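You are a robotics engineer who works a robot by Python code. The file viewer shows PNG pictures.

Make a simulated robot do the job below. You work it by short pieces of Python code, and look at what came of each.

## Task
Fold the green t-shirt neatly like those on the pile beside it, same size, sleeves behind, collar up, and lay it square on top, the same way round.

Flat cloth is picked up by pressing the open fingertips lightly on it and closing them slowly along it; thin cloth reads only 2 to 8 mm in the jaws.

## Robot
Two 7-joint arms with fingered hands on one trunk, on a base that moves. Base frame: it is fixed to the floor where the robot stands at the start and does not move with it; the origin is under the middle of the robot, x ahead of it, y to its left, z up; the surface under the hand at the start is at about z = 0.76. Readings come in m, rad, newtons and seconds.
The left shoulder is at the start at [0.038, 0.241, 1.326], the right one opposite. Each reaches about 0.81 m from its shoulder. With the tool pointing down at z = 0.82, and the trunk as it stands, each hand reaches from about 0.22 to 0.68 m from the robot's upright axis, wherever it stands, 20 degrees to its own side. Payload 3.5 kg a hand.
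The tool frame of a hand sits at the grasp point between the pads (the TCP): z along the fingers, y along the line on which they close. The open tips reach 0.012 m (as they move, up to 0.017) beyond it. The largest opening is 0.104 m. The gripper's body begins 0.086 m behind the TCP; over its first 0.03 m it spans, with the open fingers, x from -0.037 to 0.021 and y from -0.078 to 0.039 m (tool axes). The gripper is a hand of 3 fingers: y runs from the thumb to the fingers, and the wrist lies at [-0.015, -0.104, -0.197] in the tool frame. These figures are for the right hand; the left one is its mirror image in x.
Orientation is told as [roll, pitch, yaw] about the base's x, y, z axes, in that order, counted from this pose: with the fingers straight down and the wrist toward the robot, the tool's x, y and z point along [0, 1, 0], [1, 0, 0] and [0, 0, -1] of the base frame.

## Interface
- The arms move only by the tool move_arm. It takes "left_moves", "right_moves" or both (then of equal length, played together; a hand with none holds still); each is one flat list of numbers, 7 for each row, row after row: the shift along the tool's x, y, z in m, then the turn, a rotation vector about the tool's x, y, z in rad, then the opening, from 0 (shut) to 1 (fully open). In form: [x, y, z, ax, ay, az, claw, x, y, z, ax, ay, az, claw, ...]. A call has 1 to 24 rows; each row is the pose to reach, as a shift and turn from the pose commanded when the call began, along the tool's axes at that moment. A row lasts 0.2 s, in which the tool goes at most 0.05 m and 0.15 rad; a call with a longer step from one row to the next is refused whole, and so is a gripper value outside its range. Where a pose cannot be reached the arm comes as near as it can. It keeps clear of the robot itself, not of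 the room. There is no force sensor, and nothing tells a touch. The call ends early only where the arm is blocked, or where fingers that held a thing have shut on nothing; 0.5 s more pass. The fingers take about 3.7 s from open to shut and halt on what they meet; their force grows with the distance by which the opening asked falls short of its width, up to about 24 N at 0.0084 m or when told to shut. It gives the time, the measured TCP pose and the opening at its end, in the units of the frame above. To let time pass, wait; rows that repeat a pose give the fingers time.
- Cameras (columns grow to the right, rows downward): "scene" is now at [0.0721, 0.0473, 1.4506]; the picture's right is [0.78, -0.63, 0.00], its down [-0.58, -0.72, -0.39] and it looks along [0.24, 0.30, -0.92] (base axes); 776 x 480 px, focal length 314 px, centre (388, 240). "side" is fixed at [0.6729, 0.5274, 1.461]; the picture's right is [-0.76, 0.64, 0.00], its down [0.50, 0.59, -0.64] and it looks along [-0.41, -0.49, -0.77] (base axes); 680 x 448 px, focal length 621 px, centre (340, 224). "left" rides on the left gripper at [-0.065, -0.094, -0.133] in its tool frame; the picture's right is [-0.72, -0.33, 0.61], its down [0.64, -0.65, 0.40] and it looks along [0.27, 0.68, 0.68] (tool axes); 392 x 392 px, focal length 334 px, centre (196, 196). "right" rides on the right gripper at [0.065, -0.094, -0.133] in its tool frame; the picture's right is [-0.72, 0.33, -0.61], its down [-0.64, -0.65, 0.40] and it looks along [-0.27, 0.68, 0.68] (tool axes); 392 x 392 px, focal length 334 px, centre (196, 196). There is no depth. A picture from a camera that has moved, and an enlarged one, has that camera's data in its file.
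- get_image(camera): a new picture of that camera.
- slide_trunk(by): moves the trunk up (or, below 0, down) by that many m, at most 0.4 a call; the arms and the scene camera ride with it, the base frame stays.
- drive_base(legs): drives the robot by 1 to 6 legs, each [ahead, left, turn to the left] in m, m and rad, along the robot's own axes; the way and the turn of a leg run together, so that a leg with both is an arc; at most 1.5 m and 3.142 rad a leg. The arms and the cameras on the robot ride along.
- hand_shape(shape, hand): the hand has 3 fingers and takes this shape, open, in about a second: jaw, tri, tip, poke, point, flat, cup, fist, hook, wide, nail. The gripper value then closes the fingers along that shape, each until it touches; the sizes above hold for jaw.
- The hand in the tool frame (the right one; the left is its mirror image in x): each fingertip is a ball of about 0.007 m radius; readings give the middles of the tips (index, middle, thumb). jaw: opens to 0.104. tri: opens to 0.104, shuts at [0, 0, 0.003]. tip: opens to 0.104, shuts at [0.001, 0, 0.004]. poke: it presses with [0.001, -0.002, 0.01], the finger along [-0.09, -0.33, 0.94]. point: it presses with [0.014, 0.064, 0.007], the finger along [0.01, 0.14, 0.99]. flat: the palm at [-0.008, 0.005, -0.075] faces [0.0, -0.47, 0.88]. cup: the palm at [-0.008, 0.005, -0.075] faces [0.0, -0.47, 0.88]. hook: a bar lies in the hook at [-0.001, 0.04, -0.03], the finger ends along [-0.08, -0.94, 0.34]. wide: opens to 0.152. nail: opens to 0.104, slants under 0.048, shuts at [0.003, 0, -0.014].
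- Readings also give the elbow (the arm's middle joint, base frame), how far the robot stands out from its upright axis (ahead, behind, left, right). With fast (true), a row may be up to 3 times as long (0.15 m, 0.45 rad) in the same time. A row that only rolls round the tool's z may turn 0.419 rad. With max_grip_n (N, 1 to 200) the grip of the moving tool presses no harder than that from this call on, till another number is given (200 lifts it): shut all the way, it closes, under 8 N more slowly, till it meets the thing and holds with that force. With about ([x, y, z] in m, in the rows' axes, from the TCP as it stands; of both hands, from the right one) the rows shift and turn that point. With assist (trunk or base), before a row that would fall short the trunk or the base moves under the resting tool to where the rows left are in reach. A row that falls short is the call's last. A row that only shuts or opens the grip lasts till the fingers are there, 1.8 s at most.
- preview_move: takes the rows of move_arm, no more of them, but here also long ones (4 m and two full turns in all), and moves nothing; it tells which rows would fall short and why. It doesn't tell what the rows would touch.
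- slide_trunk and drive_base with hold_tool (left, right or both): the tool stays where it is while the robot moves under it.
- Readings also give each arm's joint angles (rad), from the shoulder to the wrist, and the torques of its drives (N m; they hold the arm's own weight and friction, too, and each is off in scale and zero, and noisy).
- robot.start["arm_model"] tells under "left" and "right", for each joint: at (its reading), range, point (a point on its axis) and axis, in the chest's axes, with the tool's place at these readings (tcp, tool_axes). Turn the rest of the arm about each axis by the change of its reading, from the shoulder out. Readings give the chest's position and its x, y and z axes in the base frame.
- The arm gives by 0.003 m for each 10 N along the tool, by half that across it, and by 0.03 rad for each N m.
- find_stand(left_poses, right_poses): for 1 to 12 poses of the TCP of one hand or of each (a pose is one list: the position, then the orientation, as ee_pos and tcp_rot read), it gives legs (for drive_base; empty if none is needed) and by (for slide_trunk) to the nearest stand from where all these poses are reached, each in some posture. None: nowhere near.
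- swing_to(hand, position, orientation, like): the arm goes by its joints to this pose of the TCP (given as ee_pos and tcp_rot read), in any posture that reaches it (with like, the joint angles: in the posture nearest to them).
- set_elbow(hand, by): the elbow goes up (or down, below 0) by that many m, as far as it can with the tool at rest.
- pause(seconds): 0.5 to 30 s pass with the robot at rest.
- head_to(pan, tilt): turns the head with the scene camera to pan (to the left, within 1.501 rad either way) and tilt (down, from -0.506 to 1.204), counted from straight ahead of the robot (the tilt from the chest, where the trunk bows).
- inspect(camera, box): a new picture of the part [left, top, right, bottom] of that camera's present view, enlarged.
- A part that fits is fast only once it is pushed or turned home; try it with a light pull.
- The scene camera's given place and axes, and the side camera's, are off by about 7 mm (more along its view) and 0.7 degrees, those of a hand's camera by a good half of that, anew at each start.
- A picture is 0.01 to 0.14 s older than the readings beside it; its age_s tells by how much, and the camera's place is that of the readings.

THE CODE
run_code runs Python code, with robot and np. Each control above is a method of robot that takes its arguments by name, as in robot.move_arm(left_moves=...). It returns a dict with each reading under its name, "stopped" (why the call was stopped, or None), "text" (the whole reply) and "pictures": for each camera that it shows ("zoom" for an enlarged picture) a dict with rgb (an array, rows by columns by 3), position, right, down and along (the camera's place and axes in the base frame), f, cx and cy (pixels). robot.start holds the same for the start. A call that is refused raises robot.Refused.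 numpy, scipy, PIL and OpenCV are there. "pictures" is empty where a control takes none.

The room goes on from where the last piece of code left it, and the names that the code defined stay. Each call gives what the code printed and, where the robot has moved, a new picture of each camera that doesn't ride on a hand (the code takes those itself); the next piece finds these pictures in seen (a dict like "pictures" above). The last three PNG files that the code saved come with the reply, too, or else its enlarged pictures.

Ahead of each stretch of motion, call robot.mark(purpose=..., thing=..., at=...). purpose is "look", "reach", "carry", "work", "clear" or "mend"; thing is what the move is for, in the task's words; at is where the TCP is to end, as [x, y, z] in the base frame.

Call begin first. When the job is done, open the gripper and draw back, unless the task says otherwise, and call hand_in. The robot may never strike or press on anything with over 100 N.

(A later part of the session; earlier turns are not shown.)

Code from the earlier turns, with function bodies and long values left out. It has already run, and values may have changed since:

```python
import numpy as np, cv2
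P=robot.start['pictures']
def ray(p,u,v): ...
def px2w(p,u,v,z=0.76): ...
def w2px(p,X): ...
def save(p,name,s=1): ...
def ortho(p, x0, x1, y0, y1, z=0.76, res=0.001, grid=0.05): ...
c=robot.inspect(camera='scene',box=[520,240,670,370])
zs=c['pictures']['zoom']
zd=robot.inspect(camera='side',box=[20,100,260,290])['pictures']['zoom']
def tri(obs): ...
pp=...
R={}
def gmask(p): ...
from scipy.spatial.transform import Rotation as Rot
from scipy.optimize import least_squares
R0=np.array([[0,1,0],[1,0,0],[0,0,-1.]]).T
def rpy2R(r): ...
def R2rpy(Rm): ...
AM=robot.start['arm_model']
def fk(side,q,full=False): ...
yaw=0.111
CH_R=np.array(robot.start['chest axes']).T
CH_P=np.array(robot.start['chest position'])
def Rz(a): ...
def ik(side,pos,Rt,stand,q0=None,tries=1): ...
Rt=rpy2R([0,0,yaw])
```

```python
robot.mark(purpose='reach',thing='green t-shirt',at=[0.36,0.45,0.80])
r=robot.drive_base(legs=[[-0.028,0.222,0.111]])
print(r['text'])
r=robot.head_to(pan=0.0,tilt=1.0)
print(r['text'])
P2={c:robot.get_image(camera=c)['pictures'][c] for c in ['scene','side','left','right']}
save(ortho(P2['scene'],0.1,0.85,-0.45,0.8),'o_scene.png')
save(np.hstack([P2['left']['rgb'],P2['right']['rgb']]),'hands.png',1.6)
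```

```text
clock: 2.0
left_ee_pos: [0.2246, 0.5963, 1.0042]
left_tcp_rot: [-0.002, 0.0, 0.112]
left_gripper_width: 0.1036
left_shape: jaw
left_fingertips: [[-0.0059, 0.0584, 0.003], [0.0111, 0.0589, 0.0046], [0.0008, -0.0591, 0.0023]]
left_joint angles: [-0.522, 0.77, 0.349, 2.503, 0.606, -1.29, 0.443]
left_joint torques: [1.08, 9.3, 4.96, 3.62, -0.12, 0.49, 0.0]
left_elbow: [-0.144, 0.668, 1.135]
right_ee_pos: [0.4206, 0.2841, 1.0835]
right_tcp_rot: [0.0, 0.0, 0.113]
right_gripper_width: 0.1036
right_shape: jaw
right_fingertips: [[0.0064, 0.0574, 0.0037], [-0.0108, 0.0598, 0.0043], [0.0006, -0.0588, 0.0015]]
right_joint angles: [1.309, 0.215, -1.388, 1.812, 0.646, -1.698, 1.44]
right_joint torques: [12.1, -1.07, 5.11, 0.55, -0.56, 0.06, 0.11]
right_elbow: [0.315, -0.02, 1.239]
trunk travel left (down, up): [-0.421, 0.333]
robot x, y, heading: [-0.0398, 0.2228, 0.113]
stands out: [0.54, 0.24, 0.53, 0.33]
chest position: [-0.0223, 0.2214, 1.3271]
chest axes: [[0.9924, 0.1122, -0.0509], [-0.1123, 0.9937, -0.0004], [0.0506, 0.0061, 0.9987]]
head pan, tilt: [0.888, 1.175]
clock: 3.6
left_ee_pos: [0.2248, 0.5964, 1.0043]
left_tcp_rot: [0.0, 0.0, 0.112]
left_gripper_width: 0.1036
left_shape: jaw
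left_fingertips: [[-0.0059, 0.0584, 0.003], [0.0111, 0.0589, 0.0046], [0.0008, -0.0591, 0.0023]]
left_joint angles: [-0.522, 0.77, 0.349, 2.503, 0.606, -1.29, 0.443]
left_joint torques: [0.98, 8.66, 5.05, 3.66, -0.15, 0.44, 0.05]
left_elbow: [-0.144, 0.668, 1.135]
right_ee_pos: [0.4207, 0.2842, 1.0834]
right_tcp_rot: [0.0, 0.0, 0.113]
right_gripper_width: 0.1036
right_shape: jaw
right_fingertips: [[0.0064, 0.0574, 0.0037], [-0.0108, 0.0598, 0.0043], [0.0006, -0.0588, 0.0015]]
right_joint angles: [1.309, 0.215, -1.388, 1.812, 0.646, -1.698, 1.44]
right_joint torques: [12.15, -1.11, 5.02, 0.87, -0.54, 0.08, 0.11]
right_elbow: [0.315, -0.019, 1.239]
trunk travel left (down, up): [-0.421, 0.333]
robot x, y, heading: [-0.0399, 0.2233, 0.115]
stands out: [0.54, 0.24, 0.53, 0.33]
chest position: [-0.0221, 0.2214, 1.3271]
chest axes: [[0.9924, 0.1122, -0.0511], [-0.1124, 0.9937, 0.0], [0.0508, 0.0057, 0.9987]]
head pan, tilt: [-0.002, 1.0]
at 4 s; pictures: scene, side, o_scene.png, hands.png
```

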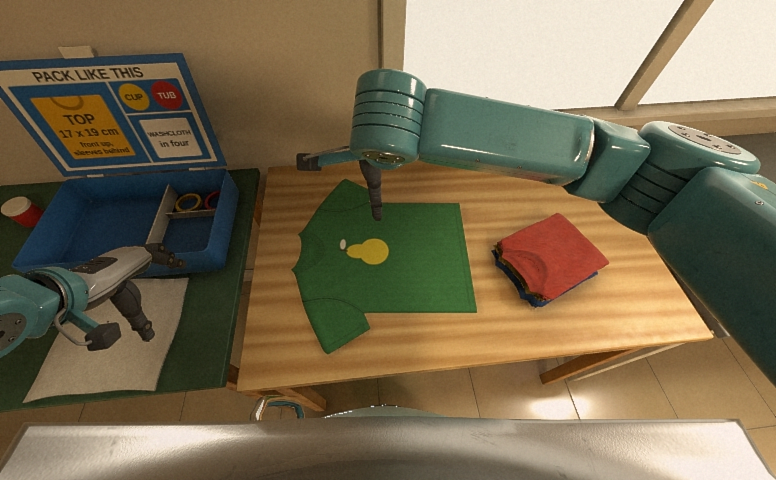

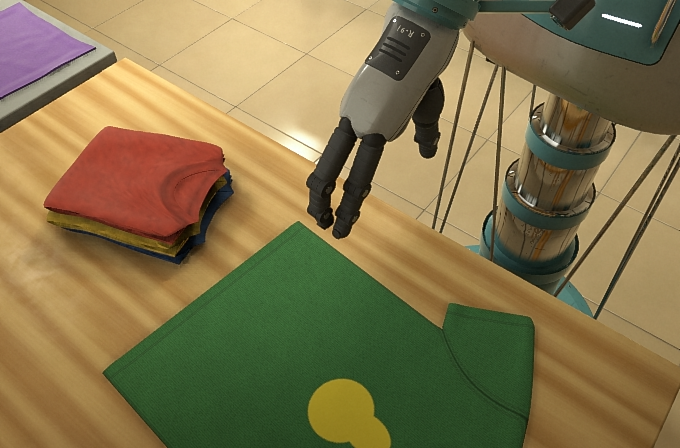

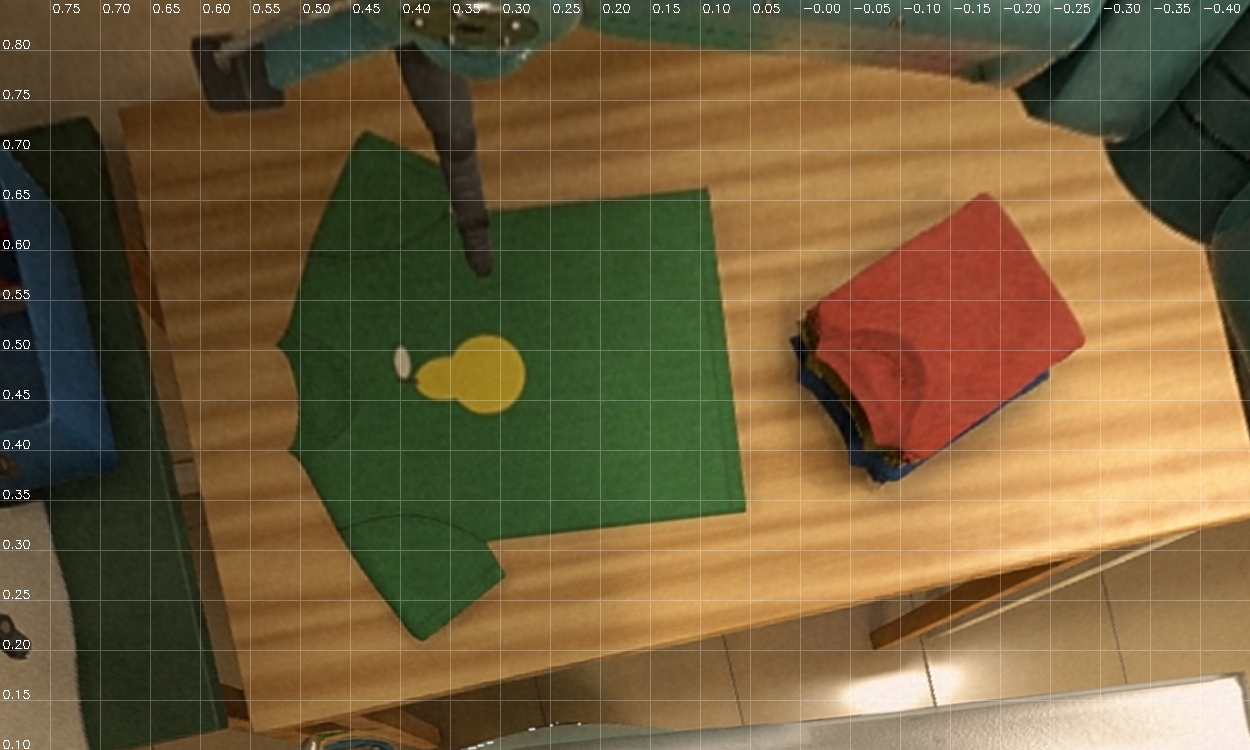

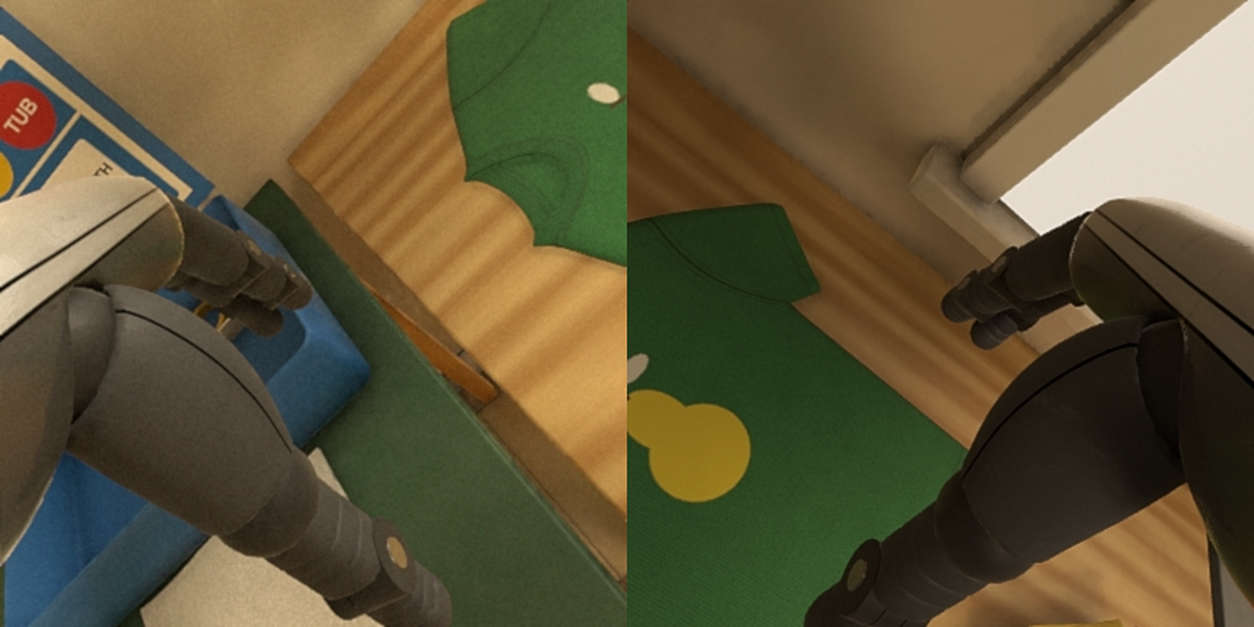

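```python
from scipy.spatial.transform import Slerp
from scipy.interpolate import PchipInterpolator, CubicSpline
CMD={}; LOG=[]; TIPS=[]
def sync(r):
    for s in ['left','right']:
        CMD[s]=(np.array(r[s+'_ee_pos']),rpy2R(r[s+'_tcp_rot']))
def rows(side,poses):
    p0,Rc=CMD[side];out=[]
    for p,Rm,g in poses:
        out+=list(Rc.T@(np.array(p)-p0))+list(Rot.from_matrix(Rc.T@Rm).as_rotvec())+[float(np.clip(g,0,1))]
    return [float(x) for x in out]
def brief(r):
    print('t',r['clock'],'stopped',r['stopped'])
    for s in ['left','right']:
        print(' ',s,r[s+'_ee_pos'],r[s+'_tcp_rot'],'w',r[s+'_gripper_width'],'d',np.round(np.array(r[s+'_ee_pos'])-CMD[s][0],4),'tq',r[s+'_joint torques'])
def go(L=None,Rr=None,preview=False,**kw):
    a={}
    if L is not None:a['left_moves']=rows('left',L)
    if Rr is not None:a['right_moves']=rows('right',Rr)
    if preview:
        r=robot.preview_move(**a);print(r['text']);return r
    r=robot.move_arm(**a,**kw)
    if L is not None:CMD['left']=(np.array(L[-1][0]),L[-1][1])
    if Rr is not None:CMD['right']=(np.array(Rr[-1][0]),Rr[-1][1])
    LOG.append(r);brief(r)
    if r['stopped']: print(r['text'])
    for s in ['left','right']: TIPS.append((s,r[s+'_gripper_width'],r[s+'_fingertips']))
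    return r
def ease(n,k=1.0):
    t=np.arange(1,n+1)/n
    return (1-k)*t+k*(3*t**2-2*t**3)
def path(side,keys,n,g0,k=0.7,ts=None):
    # keys: list of (pos,R,g); smooth curve from the commanded pose
    ps=np.array([CMD[side][0]]+[np.array(q[0]) for q in keys]);Rs=[CMD[side][1]]+[q[1] for q in keys];gs=[g0]+[q[2] for q in keys]
    if ts is None:
        d=np.linalg.norm(np.diff(ps,axis=0),axis=1)+1e-6;ts=np.r_[0,np.cumsum(d)]/d.sum()
    ts=np.array(ts,float);ts[-1]=1.0
    s=np.clip(ease(n,k),0,1)
    pi=PchipInterpolator(ts,ps)(s);sl=Slerp(ts,Rot.from_matrix(Rs))(s).as_matrix();gi=np.interp(s,ts,gs)
    return [(pi[i],sl[i],gi[i]) for i in range(n)]
def pics(cams=('scene','side','left','right')):
    return {c:robot.get_image(camera=c)['pictures'][c] for c in cams}
C=np.array([0.452,0.503,0]);U=np.array([0.111,-0.994,0]);V=np.array([0.994,0.111,0]);Z=np.array([0,0,1.])
robot.mark(purpose='reach',thing='green t-shirt, near fold line at shoulder and hem',at=[0.371,0.442,0.81])
r=robot.slide_trunk(by=-0.1);sync(r);brief(r);print(r['chest position'],r['chest axes'])
Rg=rpy2R([0,0,0.111])
L=path('left',[(C+0.052*U-0.0875*V+0.81*Z,Rg,0.55)],11,1.0)
Rr=path('right',[(C+0.415*U-0.0875*V+0.81*Z,Rg,0.55)],11,1.0)
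go(L,Rr,preview=True)
```

```text
t 5.5 stopped None
  left [0.227, 0.5975, 0.8916] [0.0, 0.044, 0.112] w 0.1036 d [0. 0. 0.] tq [0.79, 7.72, 4.13, 3.51, -0.2, 0.51, -0.01]
  right [0.42, 0.2842, 0.9842] [0.002, 0.004, 0.113] w 0.1037 d [0. 0. 0.] tq [10.35, -2.28, 3.16, 2.07, -0.51, 0.39, 0.13]
[-0.0011, 0.2237, 1.2273] [[0.9876, 0.1117, -0.1106], [-0.1124, 0.9937, 0.0001], [0.1099, 0.0123, 0.9939]]
every row is in reach
left fingertips at the last pose, as now bent (base frame): [[0.429, 0.441, 0.806], [0.428, 0.458, 0.805], [0.312, 0.434, 0.807]]
right fingertips at the last pose, as now bent (base frame): [[0.47, 0.092, 0.807], [0.473, 0.076, 0.806], [0.354, 0.073, 0.807]]
at 5 s; pictures: scene, side
```

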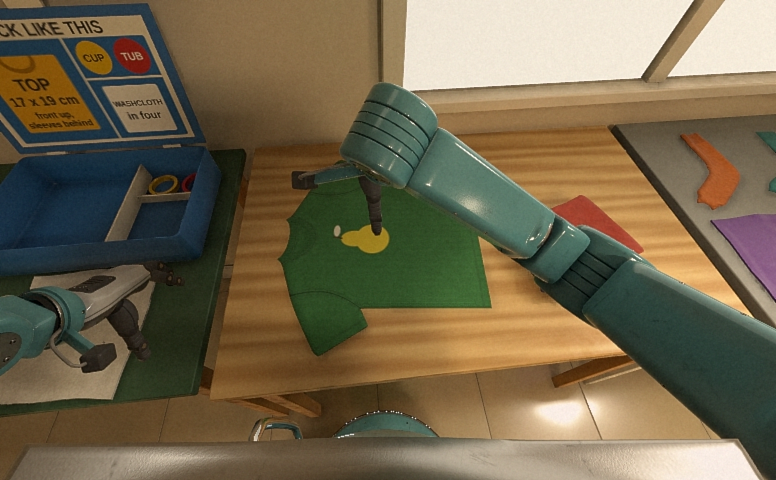

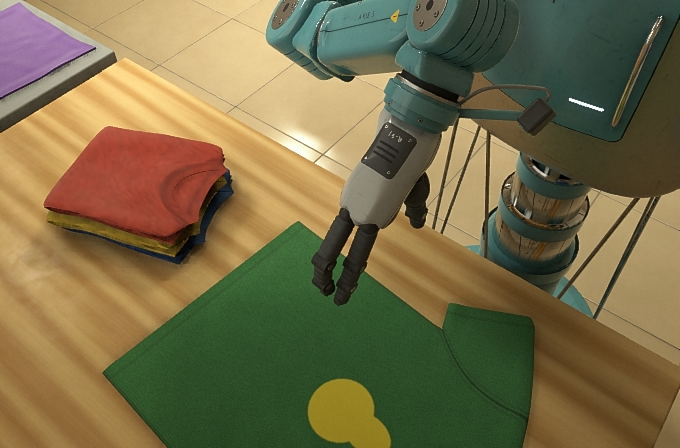

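```python
P3=pics(); r3=r
r=go(L,Rr); r4=r
print(r['left_fingertips'],r['right_fingertips'],r['left_joint angles'],r['right_joint angles'],r['chest position'])
P4=pics()
save(np.hstack([P4['left']['rgb'],P4['right']['rgb']]),'hands.png',1.6)
```

```text
t 8.0 stopped None
  left [0.3707, 0.441, 0.8094] [0.002, 0.009, 0.108] w 0.0567 d [-0.0001 -0.0006 -0.0006] tq [4.43, 0.87, 2.18, 5.22, -0.25, 0.48, 0.1]
  right [0.4127, 0.0806, 0.8095] [0.002, 0.0, 0.114] w 0.0566 d [ 0.0016 -0.0002 -0.0005] tq [6.92, 4.18, 3.91, 2.67, -0.42, 0.31, 0.05]
[[-0.0057, 0.0347, 0.004], [0.0112, 0.0362, 0.0038], [-0.0002, -0.0363, 0.0034]] [[0.0061, 0.0346, 0.0045], [-0.0113, 0.0363, 0.0042], [0.0006, -0.036, 0.0026]] [0.15, 0.328, -0.435, 2.047, 0.005, -1.374, 0.534] [0.59, 0.794, -1.068, 2.054, 0.204, -1.272, 1.159] [-0.0008, 0.2238, 1.2275]
at 8 s; pictures: scene, side, hands.png
```

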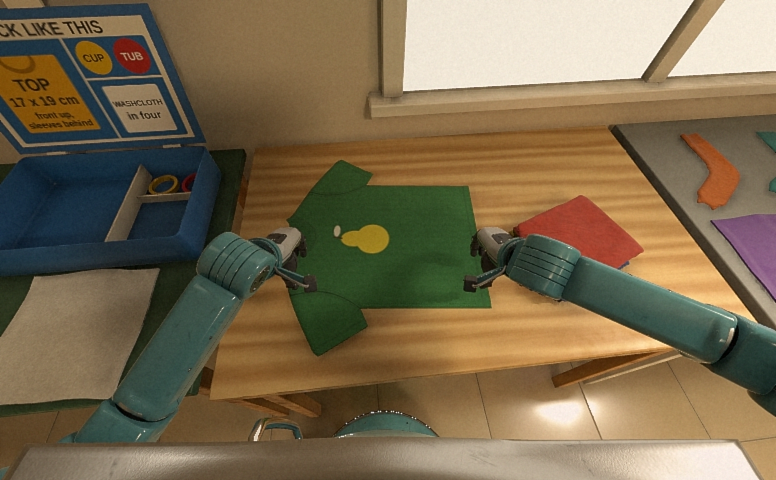

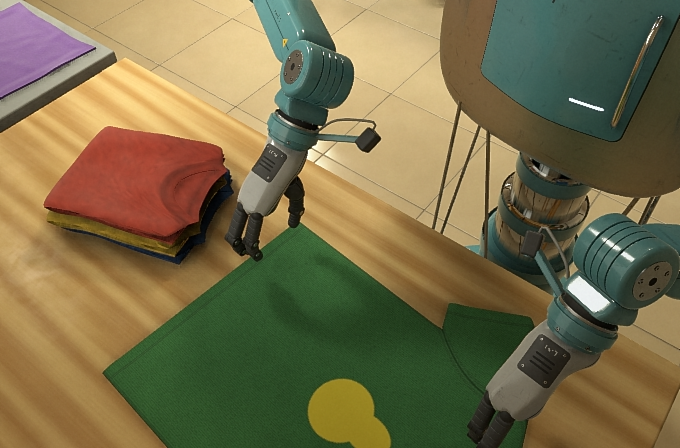

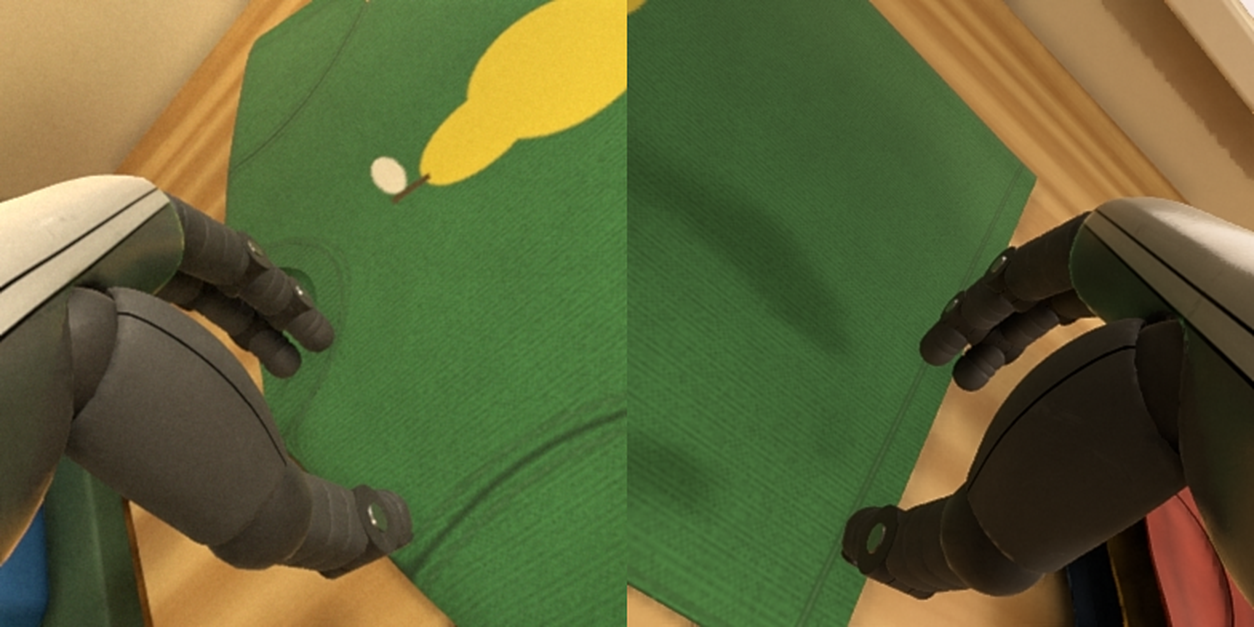

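```python
def corr(p,c):
    Rm=np.array([p['right'],p['down'],p['along']]).T
    U_,_,Vt=np.linalg.svd(Rm);Rm=U_@Vt
    q=dict(p);q['position']=np.array(p['position'])+Rm@c[:3]
    Rn=Rm@Rot.from_rotvec(c[3:6]).as_matrix();q['right'],q['down'],q['along']=Rn.T
    return q
def bp(p,uv,z):
    d=np.array(p['along'])[None]+np.outer((uv[:,0]-p['cx'])/p['f'],p['right'])+np.outer((uv[:,1]-p['cy'])/p['f'],p['down'])
    t=(z-p['position'][2])/d[:,2]
    return np.array(p['position'])[None]+d*t[:,None],t
import scipy.ndimage as ndi
def edgepts(p):
    im=cv2.GaussianBlur(p['rgb'].astype(np.float32),(0,0),0.6)
    g=im[...,1]-im[...,0]
    m=((g>0)&(im[...,1]>im[...,2]+10)).astype(np.uint8)
    cs,_=cv2.findContours(m,cv2.RETR_LIST,cv2.CHAIN_APPROX_NONE)
    gs=cv2.GaussianBlur(g,(0,0),1.5);gy,gx=np.gradient(gs)
    out=[];kind=[]
    H,W=g.shape
    for cc in cs:
        if len(cc)<20: continue
        for x,y in cc[::2,0]:
            if x<5 or y<5 or x>W-6 or y>H-6: continue
            n=np.array([gx[y,x],gy[y,x]]);nn=np.linalg.norm(n)
            if nn<2: continue
            n/=nn;t=np.linspace(-4,4,33)
            co=[y+n[1]*t,x+n[0]*t]
            pr=np.array([ndi.map_coordinates(im[...,k],co,order=1) for k in range(3)]).T
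            o,i=pr[0],pr[-1]
            if not(i[1]>i[0]+12 and i[1]>i[2]+15 and o[0]>o[1]+15 and o[0]>90 and o[1]>o[2]+15): continue
            f=(pr[:,0]-i[0])/(o[0]-i[0]);k=np.argmax(f<0.5)
            if k==0: continue
            tt=t[k-1]+(f[k-1]-0.5)/(f[k-1]-f[k])*0.25
            out.append([x+n[0]*tt+0.5,y+n[1]*tt+0.5])
    return np.array(out).reshape(-1,2)
poly0=np.array([(0.400,0.500),(0.322,0.450),(0.212,0.372),(0.277,0.287),(0.312,0.305),(0.343,0.048),(0.669,0.084),(0.640,0.341),(0.680,0.334),(0.722,0.428),(0.597,0.483),(0.505,0.512)])
pear0=np.array([0.479,0.306,0.039])
views=[]
for k,PP in enumerate([P,P2,P3,P4]):
    for cn in ['scene','side','left','right']:
        if cn=='side' and k not in(0,3): continue
        views.append((k,cn,PP[cn],edgepts(PP[cn])))
cams=['scene','side','left','right']
def unpack(x): return x[0],x[1:25].reshape(12,2),x[25:28],{c:x[28+6*i:34+6*i] for i,c in enumerate(cams)},x[52:55]
def vcam(k,cn,p,cc,b):
    q=corr(p,cc[cn])
    if k==0 and cn!='side':
        Rb=Rz(b[2]);q['position']=Rb@q['position']+np.r_[b[:2],0]
        for a in['right','down','along']:q[a]=Rb@q[a]
    return q
def assoc(x,tol):
    z,po,pe,cc,b=unpack(x);A=[]
    for k,cn,p,uv in views:
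        X,t=bp(vcam(k,cn,p,cc,b),uv,z);X=X[:,:2];lab=-np.ones(len(X),int)
        for e in range(11):
            a,bb=po[e],po[e+1];Ln=np.linalg.norm(bb-a);d=(bb-a)/Ln;s=(X-a)@d;n=(X-a)@np.array([-d[1],d[0]])
            lab[(s>0.012)&(s<Ln-0.012)&(abs(n)<tol)]=e
        dd=X-pe[:2];lab[(abs(np.linalg.norm(dd,axis=1)-pe[2])<tol)&(dd[:,1]<0.012)]=20
        A.append(lab)
    return A
TIPOBS=[]
def res(x,A):
    z,po,pe,cc,b=unpack(x);out=[]
    for (k,cn,p,uv),lab in zip(views,A):
        X,t=bp(vcam(k,cn,p,cc,b),uv,z);X=X[:,:2];sig=np.hypot(0.6*t/p['f'],0.0008)*3
        for e in set(lab)-{-1}:
            s=lab==e
            if e==20: n=np.linalg.norm(X[s]-pe[:2],axis=1)-pe[2]
            else:
                a,bb=po[e],po[e+1];d=(bb-a)/np.linalg.norm(bb-a);n=(X[s]-a)@np.array([-d[1],d[0]])
            out.append(n/sig[s])
    for cn,p,X,uv,sg in TIPOBS: out.append((w2px(corr(p,cc[cn]),X)-uv)/sg)
    for c in cams:
        s=1 if c in('scene','side') else 0.55
        out.append(cc[c][:3]/(np.array([0.004,0.004,0.007])*s));out.append(cc[c][3:]/(0.008*s))
    out.append(b/np.array([0.002,0.002,0.002]));out.append((po-poly0).ravel()/0.02);out.append([(z-0.762)/0.01])
    return np.concatenate(out)
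x=np.r_[0.762,poly0.ravel(),pear0,np.zeros(27)]
for tol in [0.014,0.007,0.004]:
    A=assoc(x,tol);s=least_squares(res,x,args=(A,),loss='soft_l1');x=s.x
z,po,pe,cc,b=unpack(x);print(z,np.sqrt(np.linalg.inv(s.jac.T@s.jac)[0,0]),np.std(s.fun));print(po,pe,cc,b)
def tipsw(r,s): return np.array(r[s+'_ee_pos'])+np.array(r[s+'_fingertips'])@rpy2R(r[s+'_tcp_rot']).T
ims=[]
for s_ in ['left','right']:
    im=cv2.resize(P4[s_]['rgb'],None,fx=3,fy=3,interpolation=cv2.INTER_CUBIC);im=np.clip(im*1.6,0,255).astype(np.uint8)
    q=corr(P4[s_],cc[s_])
    for X in tipsw(r4,s_):
        uv=w2px(q,X)*3;rad=0.007*q['f']/((X-q['position'])@q['along'])*3
        cv2.circle(im,tuple(int(a) for a in uv),int(rad),(255,0,0),1)
    ims.append(im[500:1176,350:950] if s_=='left' else im[500:1176,226:826])
save(np.hstack(ims),'tips.png')
zz=robot.inspect(camera='side',box=[200,170,340,280])['pictures']['zoom'];q=corr(zz,cc['side']);im=zz['rgb'].copy()
for X in tipsw(r4,'right'):
    uv=w2px(q,X);rad=0.007*q['f']/((X-q['position'])@q['along']);cv2.circle(im,tuple(int(a) for a in uv),int(rad),(255,0,0),1)
save(im,'tips2.png')
```

```text
0.7624324144235015 0.002137170271130352 0.16219115770541456
[[0.4015 0.4972]
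 [0.313  0.4496]
 [0.214  0.3774]
 [0.2839 0.2892]
 [0.3199 0.3097]
 [0.3483 0.0474]
 [0.6795 0.0833]
 [0.6507 0.3464]
 [0.6924 0.3329]
 [0.742  0.4336]
 [0.6325 0.4815]
 [0.5065 0.5176]] [0.4881 0.3094 0.0398] {'scene': array([-0.    , -0.0009, -0.0018,  0.013 ,  0.0083, -0.0001]), 'side': array([-0.0056,  0.0064, -0.0065,  0.0014,  0.0072,  0.0018]), 'left': array([ 0.0006,  0.0027,  0.0006,  0.0006, -0.0052, -0.001 ]), 'right': array([ 0.0009, -0.0023,  0.0002,  0.0004,  0.0039,  0.0016])} [ 0.0005 -0.0001 -0.0012]
at 8 s; pictures: tips.png, tips2.png
```

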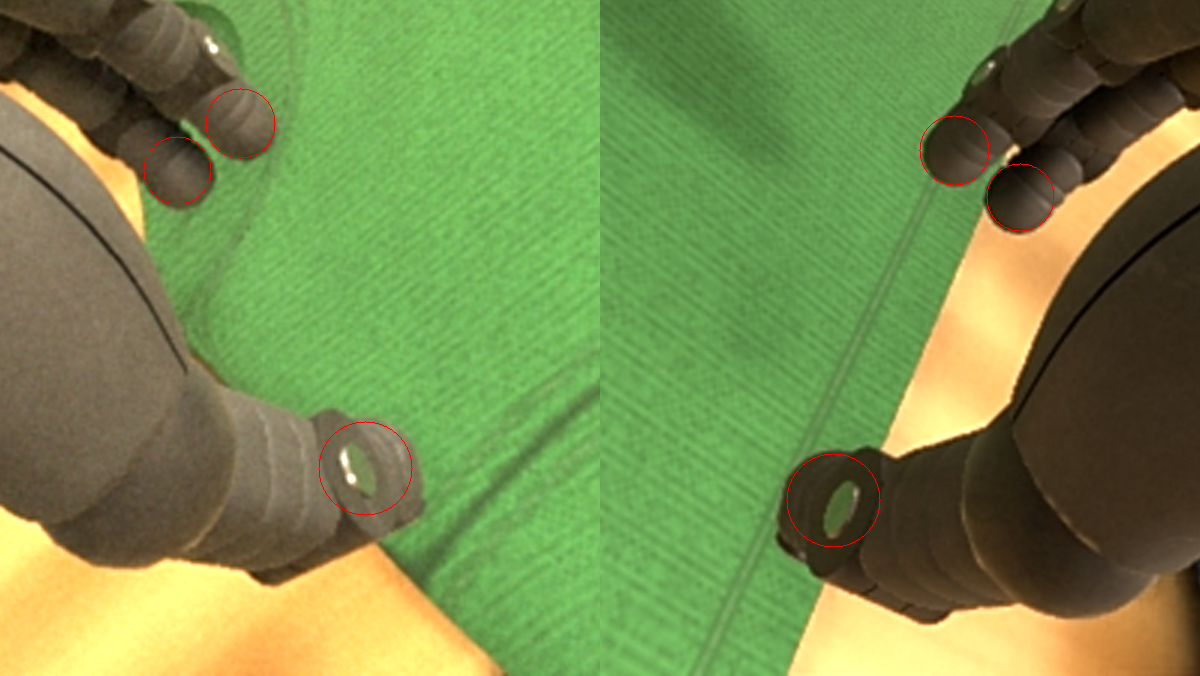

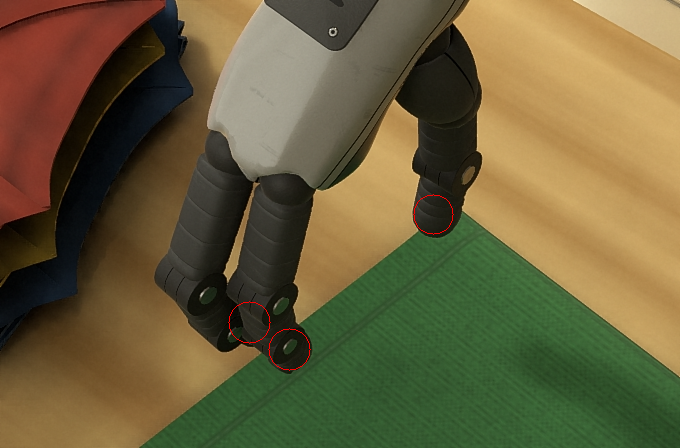

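```python
tl=tipsw(r4,'left');tr=tipsw(r4,'right')
TIPOBS=[('left',P4['left'],tl[0],np.array([350+240,500+124])/3,1.0),('left',P4['left'],tl[1],np.array([350+180,500+174])/3,1.0),
('right',P4['right'],tr[0],np.array([226+358,500+151])/3,1.0),('right',P4['right'],tr[1],np.array([226+419,500+199])/3,1.0),
('side',zz,tr[2],np.array([436,218.]),3.0)]
A=assoc(x,0.004);s=least_squares(res,x,args=(A,),loss='soft_l1');x=s.x
z,po,pe,cc,b=unpack(x);print(z,np.sqrt(np.linalg.inv(s.jac.T@s.jac)[0,0]));print(po,pe,cc)
CC=cc
def cam(c,box=None):
    p=robot.get_image(camera=c)['pictures'][c] if box is None else robot.inspect(camera=c,box=box)['pictures']['zoom']
    return corr(p,CC[c])
for k,(s_,d) in pp.items():
    X,e=tri([(vcam(0,'scene',zs,cc,b),*s_),(corr(zd,cc['side']),*d)]);R[k]=X;print(k,X,e)
print('width sh',np.linalg.norm(R['shf']-R['shn']),'bot',np.linalg.norm(R['bf']-R['bn']),'collar',np.linalg.norm(R['A']-R['B']))
hc=(po[5]+po[6])/2;ac=(po[4]+po[7])/2;U=np.r_[(hc-ac)/np.linalg.norm(hc-ac),0];V=np.array([-U[1],U[0],0]);C=np.r_[hc,0]-0.442*U
print(C,U,V,np.linalg.norm(po[5]-po[6]));print(np.c_[(po-C[:2])@U[:2],(po-C[:2])@V[:2]])
def mark(im,pts,x1,y1,res,col=(255,0,0),rad=0.007):
    for p in pts: cv2.circle(im,(int(round((y1-p[1])/res)),int(round((x1-p[0])/res))),max(1,int(rad/res)),col,1)
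im=ortho(corr(P2['scene'],cc['scene']),0.15,0.8,-0.05,0.6,z=z,res=0.0007)
pts=[]
for u,sg in [(0.052,1),(0.415,-1)]:
    g=C+u*U-0.0875*V
    pts+=[g-0.036*V,g+0.035*V+0.006*U*sg,g+0.036*V-0.011*U*sg]
mark(im,pts,0.8,0.6,0.0007);mark(im,[C,C+0.05*V,C-0.05*V],0.8,0.6,0.0007,(0,255,255),0.002)
save(im,'plan.png')
im=ortho(corr(P2['left'],cc['left']),0.3,0.62,0.35,0.6,z=z,res=0.0004);mark(im,pts,0.62,0.6,0.0004);mark(im,[C,C+0.05*V,C-0.05*V],0.62,0.6,0.0004,(0,255,255),0.002);save(im,'plan2.png')
im=ortho(corr(P2['scene'],cc['scene']),0.3,0.7,-0.33,0.07,z=0.81,res=0.0005);mark(im,list(R.values()),0.7,0.07,0.0005,(0,255,255),0.002);save(im,'pile.png')
```

```text
0.7628747710652972 0.000888385650499601
[[0.4016 0.4971]
 [0.3127 0.4493]
 [0.214  0.3773]
 [0.2838 0.2891]
 [0.3198 0.3096]
 [0.3482 0.0474]
 [0.6794 0.0832]
 [0.6507 0.3464]
 [0.6923 0.3327]
 [0.742  0.4333]
 [0.6328 0.4813]
 [0.5065 0.5175]] [0.4881 0.3093 0.0398] {'scene': array([ 0.    , -0.0008, -0.002 ,  0.0132,  0.0084,  0.0002]), 'side': array([-0.0061,  0.0063, -0.0067,  0.0017,  0.0077,  0.0016]), 'left': array([ 0.0004,  0.0024,  0.0004,  0.0007, -0.0053, -0.0006]), 'right': array([ 0.0008, -0.0024, -0.0002,  0.0002,  0.0047,  0.0018])}
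A [ 0.4777 -0.006   0.8115] [0.0018 0.0018]
B [ 0.3926 -0.0609  0.8126] [0.0007 0.0007]
shf [ 0.5243 -0.0076  0.8159] [0.001 0.001]
shn [ 0.3743 -0.103   0.8157] [0.0019 0.0019]
bf [ 0.6256 -0.1629  0.8179] [0.0022 0.0022]
bn [ 0.4834 -0.2549  0.8188] [0.0014 0.0014]
width sh 0.17768292890526352 bot 0.1694301255648791 collar 0.10121430522422818
[0.4661 0.5047 0.    ] [ 0.108  -0.9942  0.    ] [0.9942 0.108  0.    ] 0.33318103084130973
[[ 0.0006 -0.065 ]
 [ 0.0385 -0.1585]
 [ 0.0995 -0.2644]
 [ 0.1947 -0.2045]
 [ 0.1782 -0.1664]
 [ 0.4419 -0.1666]
 [ 0.4421  0.1666]
 [ 0.1773  0.1664]
 [ 0.1955  0.2063]
 [ 0.1008  0.2666]
 [ 0.0413  0.1632]
 [-0.0083  0.0416]]
at 8 s; pictures: plan.png, plan2.png, pile.png
```

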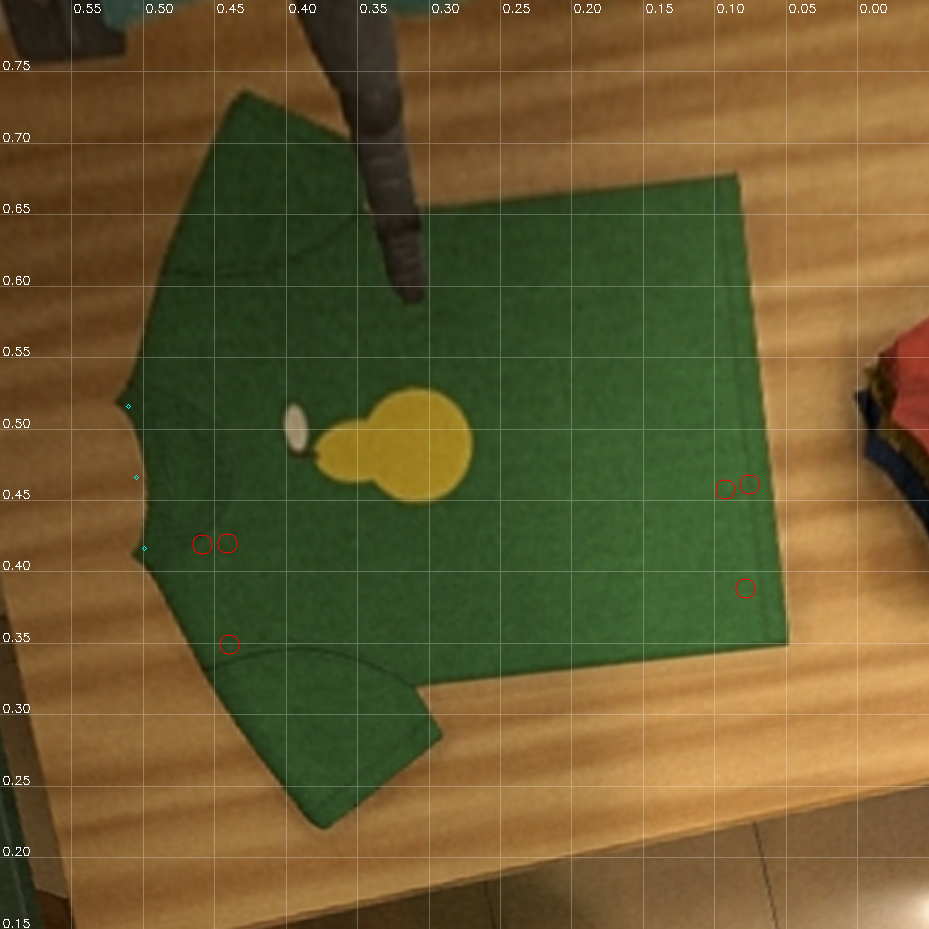

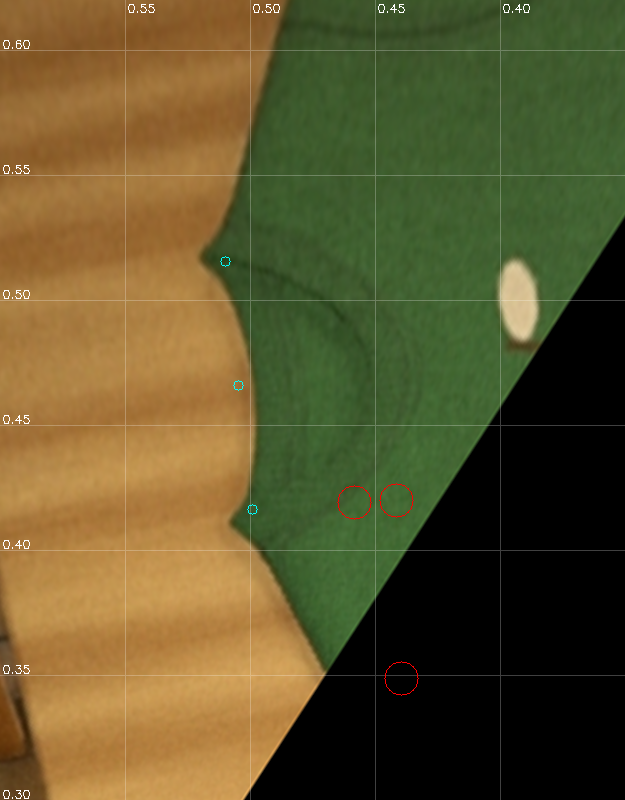

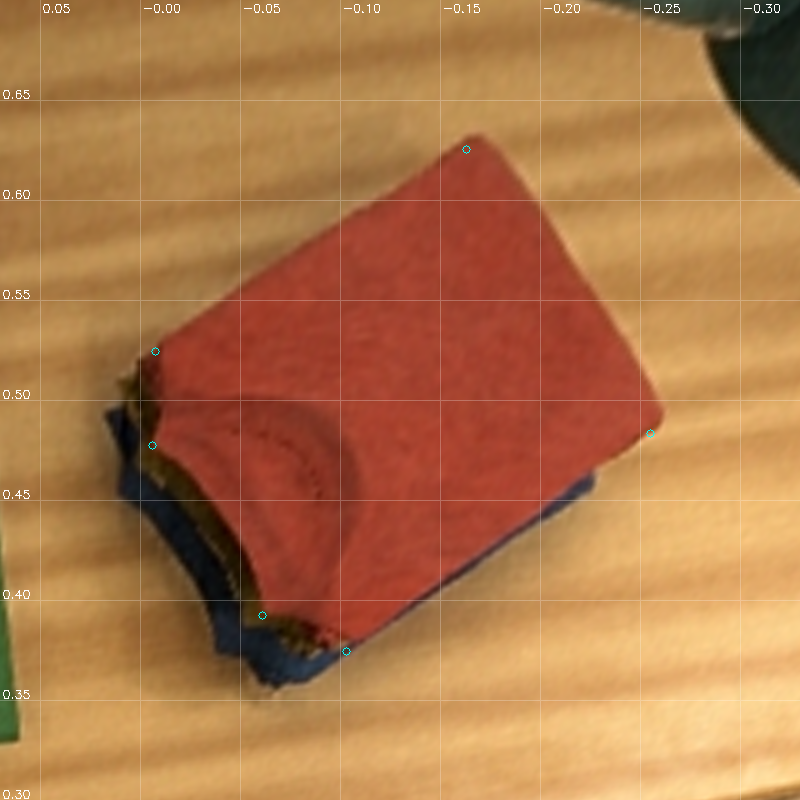

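```python
YAW=np.arctan2(V[1],V[0]);W2=0.089
Rg=rpy2R([0,-0.012,YAW])
gL=C+0.046*U-W2*V;gR=C+0.415*U-W2*V
robot.mark(purpose='reach',thing='green t-shirt, near fold line at shoulder and hem',at=list(gL+0.7725*Z))
L=path('left',[(gL+0.783*Z,Rg,0.55),(gL+0.7725*Z,Rg,0.55)],7,0.55,k=0.8,ts=[0,0.7,1])
Rr=path('right',[(gR+0.783*Z,Rg,0.55),(gR+0.7725*Z,Rg,0.55)],7,0.55,k=0.8,ts=[0,0.7,1])
r=go(L,Rr)
print(r['left_fingertips'],r['right_fingertips']);print(tipsw(r,'left'),tipsw(r,'right'))
P5=pics()
save(np.hstack([P5['left']['rgb'],P5['right']['rgb']]),'hands.png',1.6)
zz=cam('side',[200,190,340,290]);save(zz,'z.png')
```

```text
t 9.7 stopped None
  left [0.3824, 0.4489, 0.7732] [0.0, -0.012, 0.108] w 0.0569 d [-0.0002 -0.0005  0.0007] tq [3.98, 1.37, 2.25, 4.51, -0.06, 0.3, 0.06]
  right [0.4241, 0.082, 0.7737] [0.0, -0.018, 0.112] w 0.0568 d [ 0.0017 -0.0006  0.0012] tq [6.02, 2.72, 2.68, 1.95, -0.1, 0.28, 0.06]
[[-0.0054, 0.0366, 0.0034], [0.0112, 0.0362, 0.0038], [0.0001, -0.0365, 0.0027]] [[0.0061, 0.0346, 0.0045], [-0.0113, 0.0363, 0.0042], [0.0007, -0.0371, 0.0029]]
[[0.4194 0.4475 0.7702]
 [0.4172 0.4639 0.7698]
 [0.3461 0.4451 0.7701]] [[0.4579 0.0919 0.7698]
 [0.4615 0.0748 0.7702]
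 [0.3872 0.0786 0.7701]]
at 10 s; pictures: scene, side, hands.png, z.png
```

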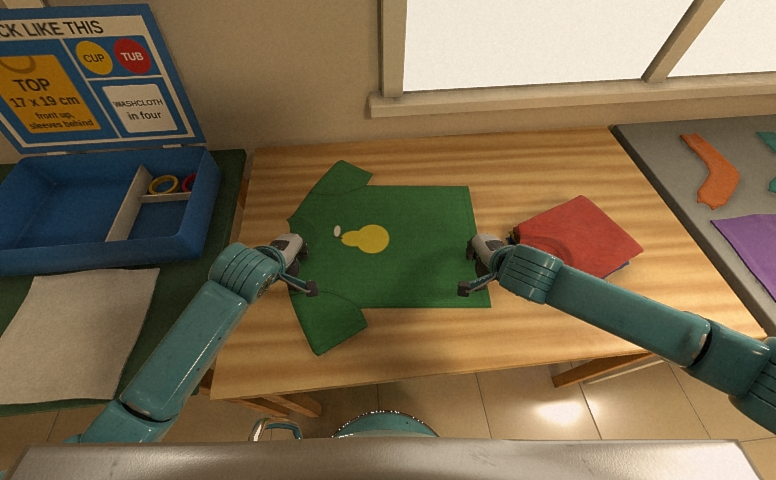

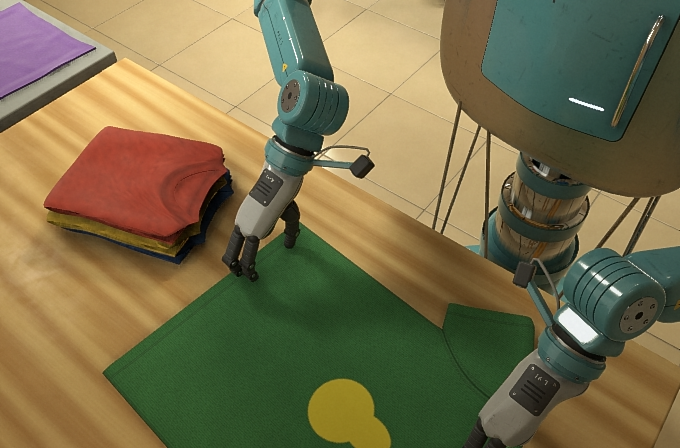

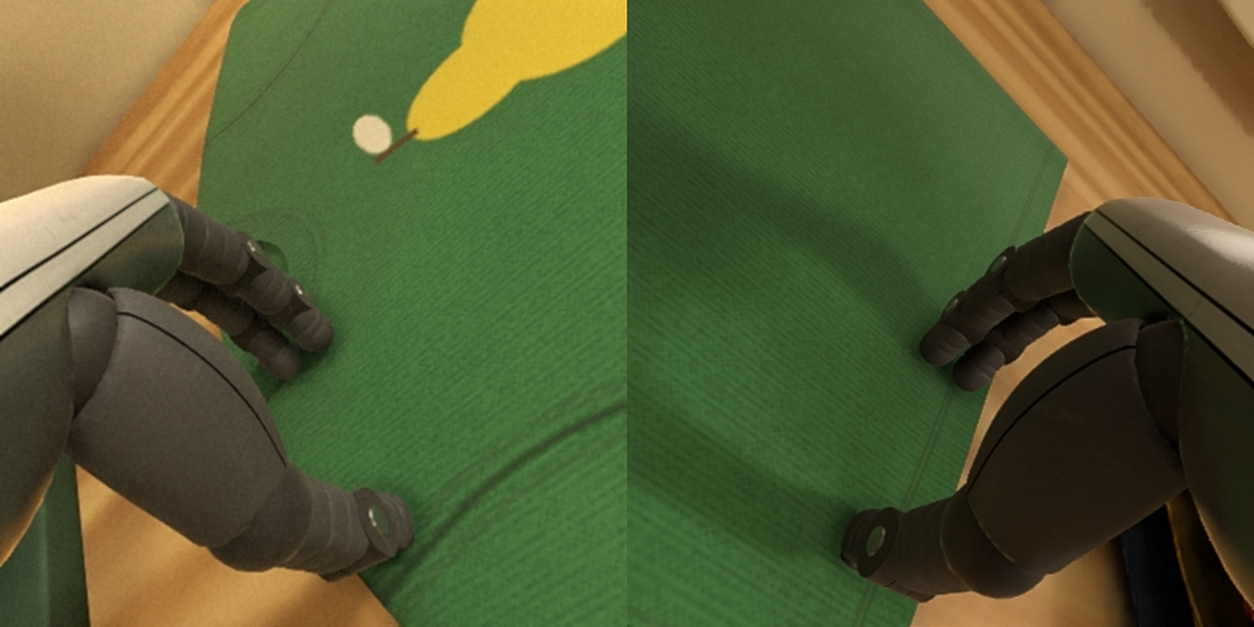

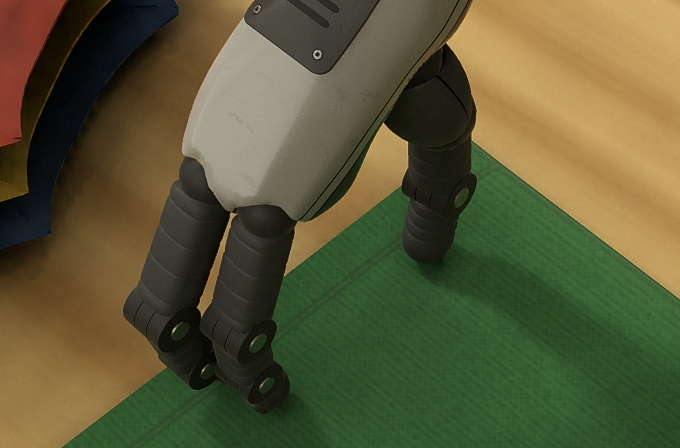

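```python
robot.mark(purpose='work',thing='green t-shirt, pinch the near fold line',at=list(gL+0.772*Z))
gs=list(np.linspace(0.55,0,12)[1:])+[0]
r=go([(gL+0.772*Z,Rg,g) for g in gs],[(gR+0.772*Z,Rg,g) for g in gs])
print(r['left_fingertips'],r['right_fingertips'])
def show(box=None,name='hands.png'):
    global PP
    PP={c:cam(c) for c in cams}
    save(np.hstack([PP['left']['rgb'],PP['right']['rgb']]),name,1.6)
    if box is not None: save(cam('side',box),'z.png')
show([190,190,350,300])
```

```text
t 13.8 stopped None
  left [0.3822, 0.4481, 0.7728] [-0.002, -0.01, 0.106] w 0.0092 d [-0.0004 -0.0013  0.0008] tq [3.86, 2.71, 2.69, 3.8, -0.29, -0.1, -0.09]
  right [0.4241, 0.0828, 0.773] [0.002, -0.018, 0.112] w 0.0065 d [0.0017 0.0002 0.001 ] tq [5.95, 3.76, 2.82, 1.66, -0.33, -0.28, 0.03]
[[-0.0037, 0.0105, 0.003], [0.0102, 0.0105, 0.0019], [-0.0011, -0.0039, -0.0002]] [[0.0012, 0.01, 0.0028], [-0.0107, 0.0084, 0.0024], [-0.0011, -0.0042, 0.001]]
at 14 s; pictures: scene, side, hands.png, z.png
```

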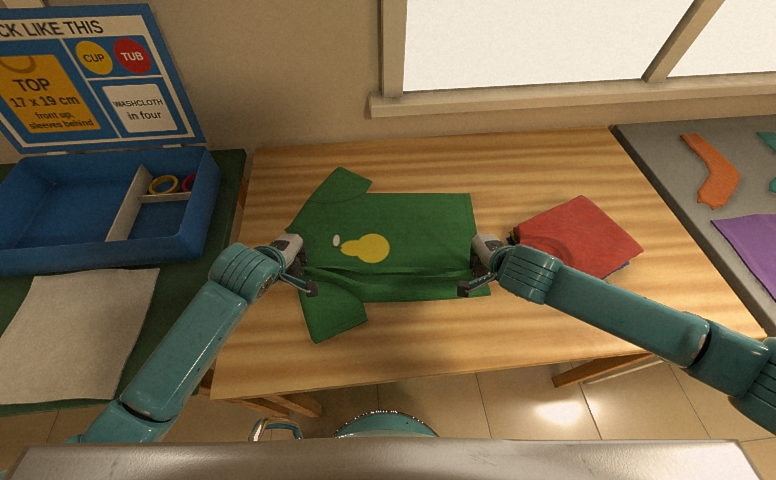

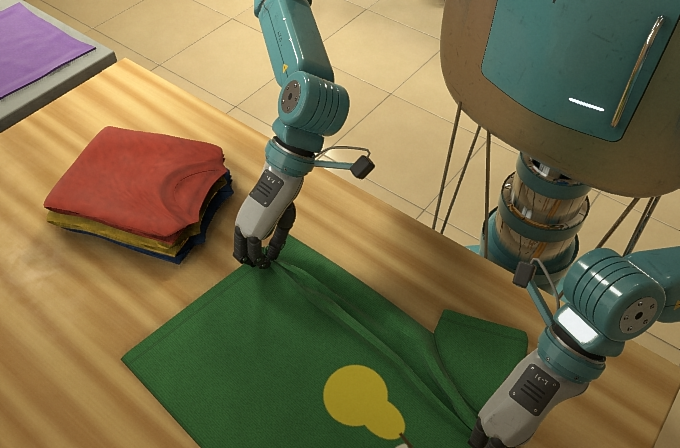

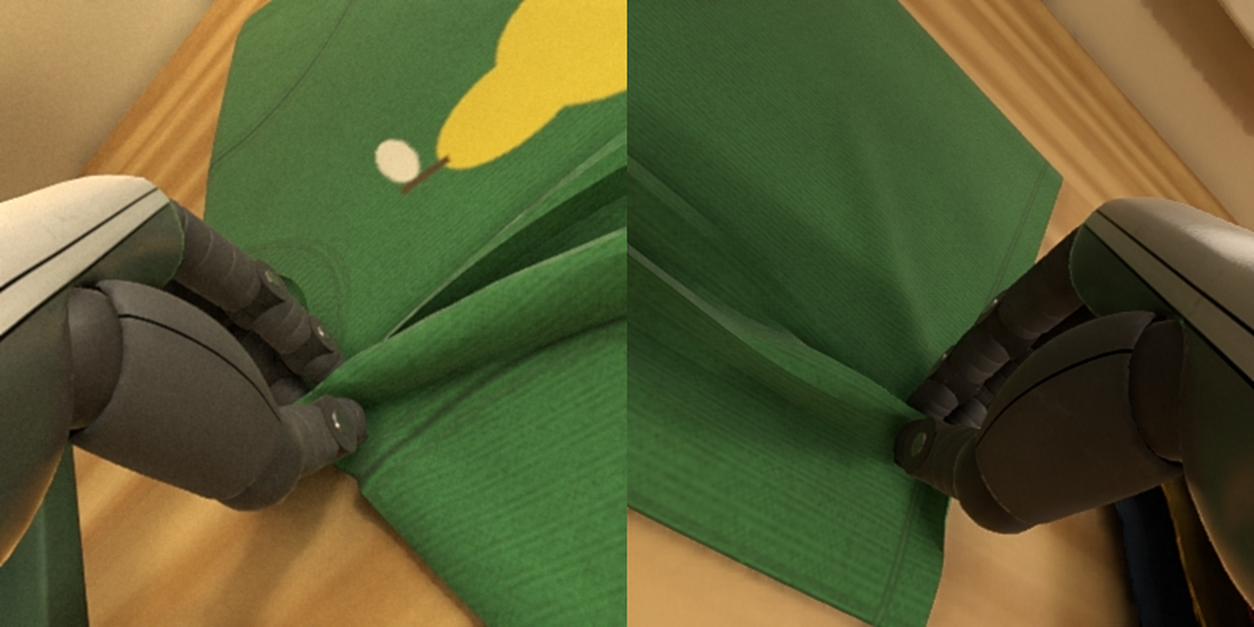

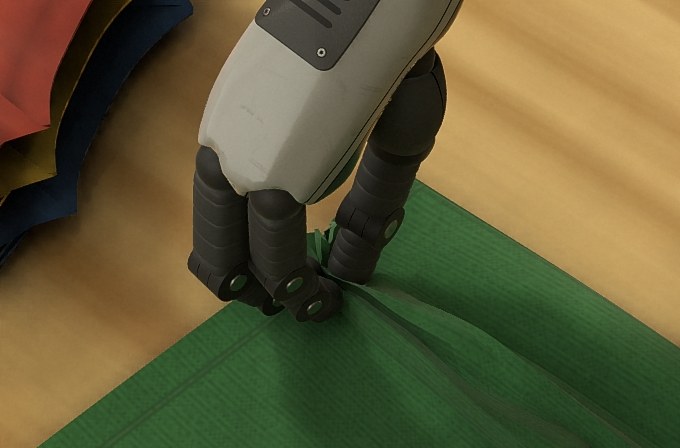

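```python
def two(keys,n,g0,k=0.7,ts=None,uL=0.046,uR=0.415,roll=0):
    # keys: (v,z,pitch,stretch,g) for both hands, in the shirt's frame
    L=path('left',[(C+(uL-st)*U+v*V+z*Z,rpy2R([0,pt,YAW]),g) for v,z,pt,st,g in keys],n,g0,k,ts)
    Rr=path('right',[(C+(uR+st)*U+v*V+z*Z,rpy2R([0,pt,YAW]),g) for v,z,pt,st,g in keys],n,g0,k,ts)
    return L,Rr
robot.mark(purpose='work',thing='green t-shirt, fold the near side behind',at=list(C+0.044*U+0.935*Z))
L,Rr=two([(-0.075,0.82,-0.012,0.001,0),(-0.04,0.885,-0.012,0.002,0),(0.0,0.935,-0.012,0.002,0)],12,0)
r=go(L,Rr)
show([190,150,560,440])
```

```text
t 17.0 stopped None
  left [0.4706, 0.4605, 0.9339] [0.002, -0.009, 0.108] w 0.0086 d [-0.0002 -0.0005 -0.0011] tq [8.75, 0.69, 3.21, 4.42, -0.27, 0.49, 0.07]
  right [0.5119, 0.0904, 0.9347] [0.0, -0.016, 0.112] w 0.0035 d [ 0.0008  0.0002 -0.0003] tq [10.39, 3.06, 4.86, 2.06, -0.56, 0.34, 0.13]
at 17 s; pictures: scene, side, hands.png, z.png
```

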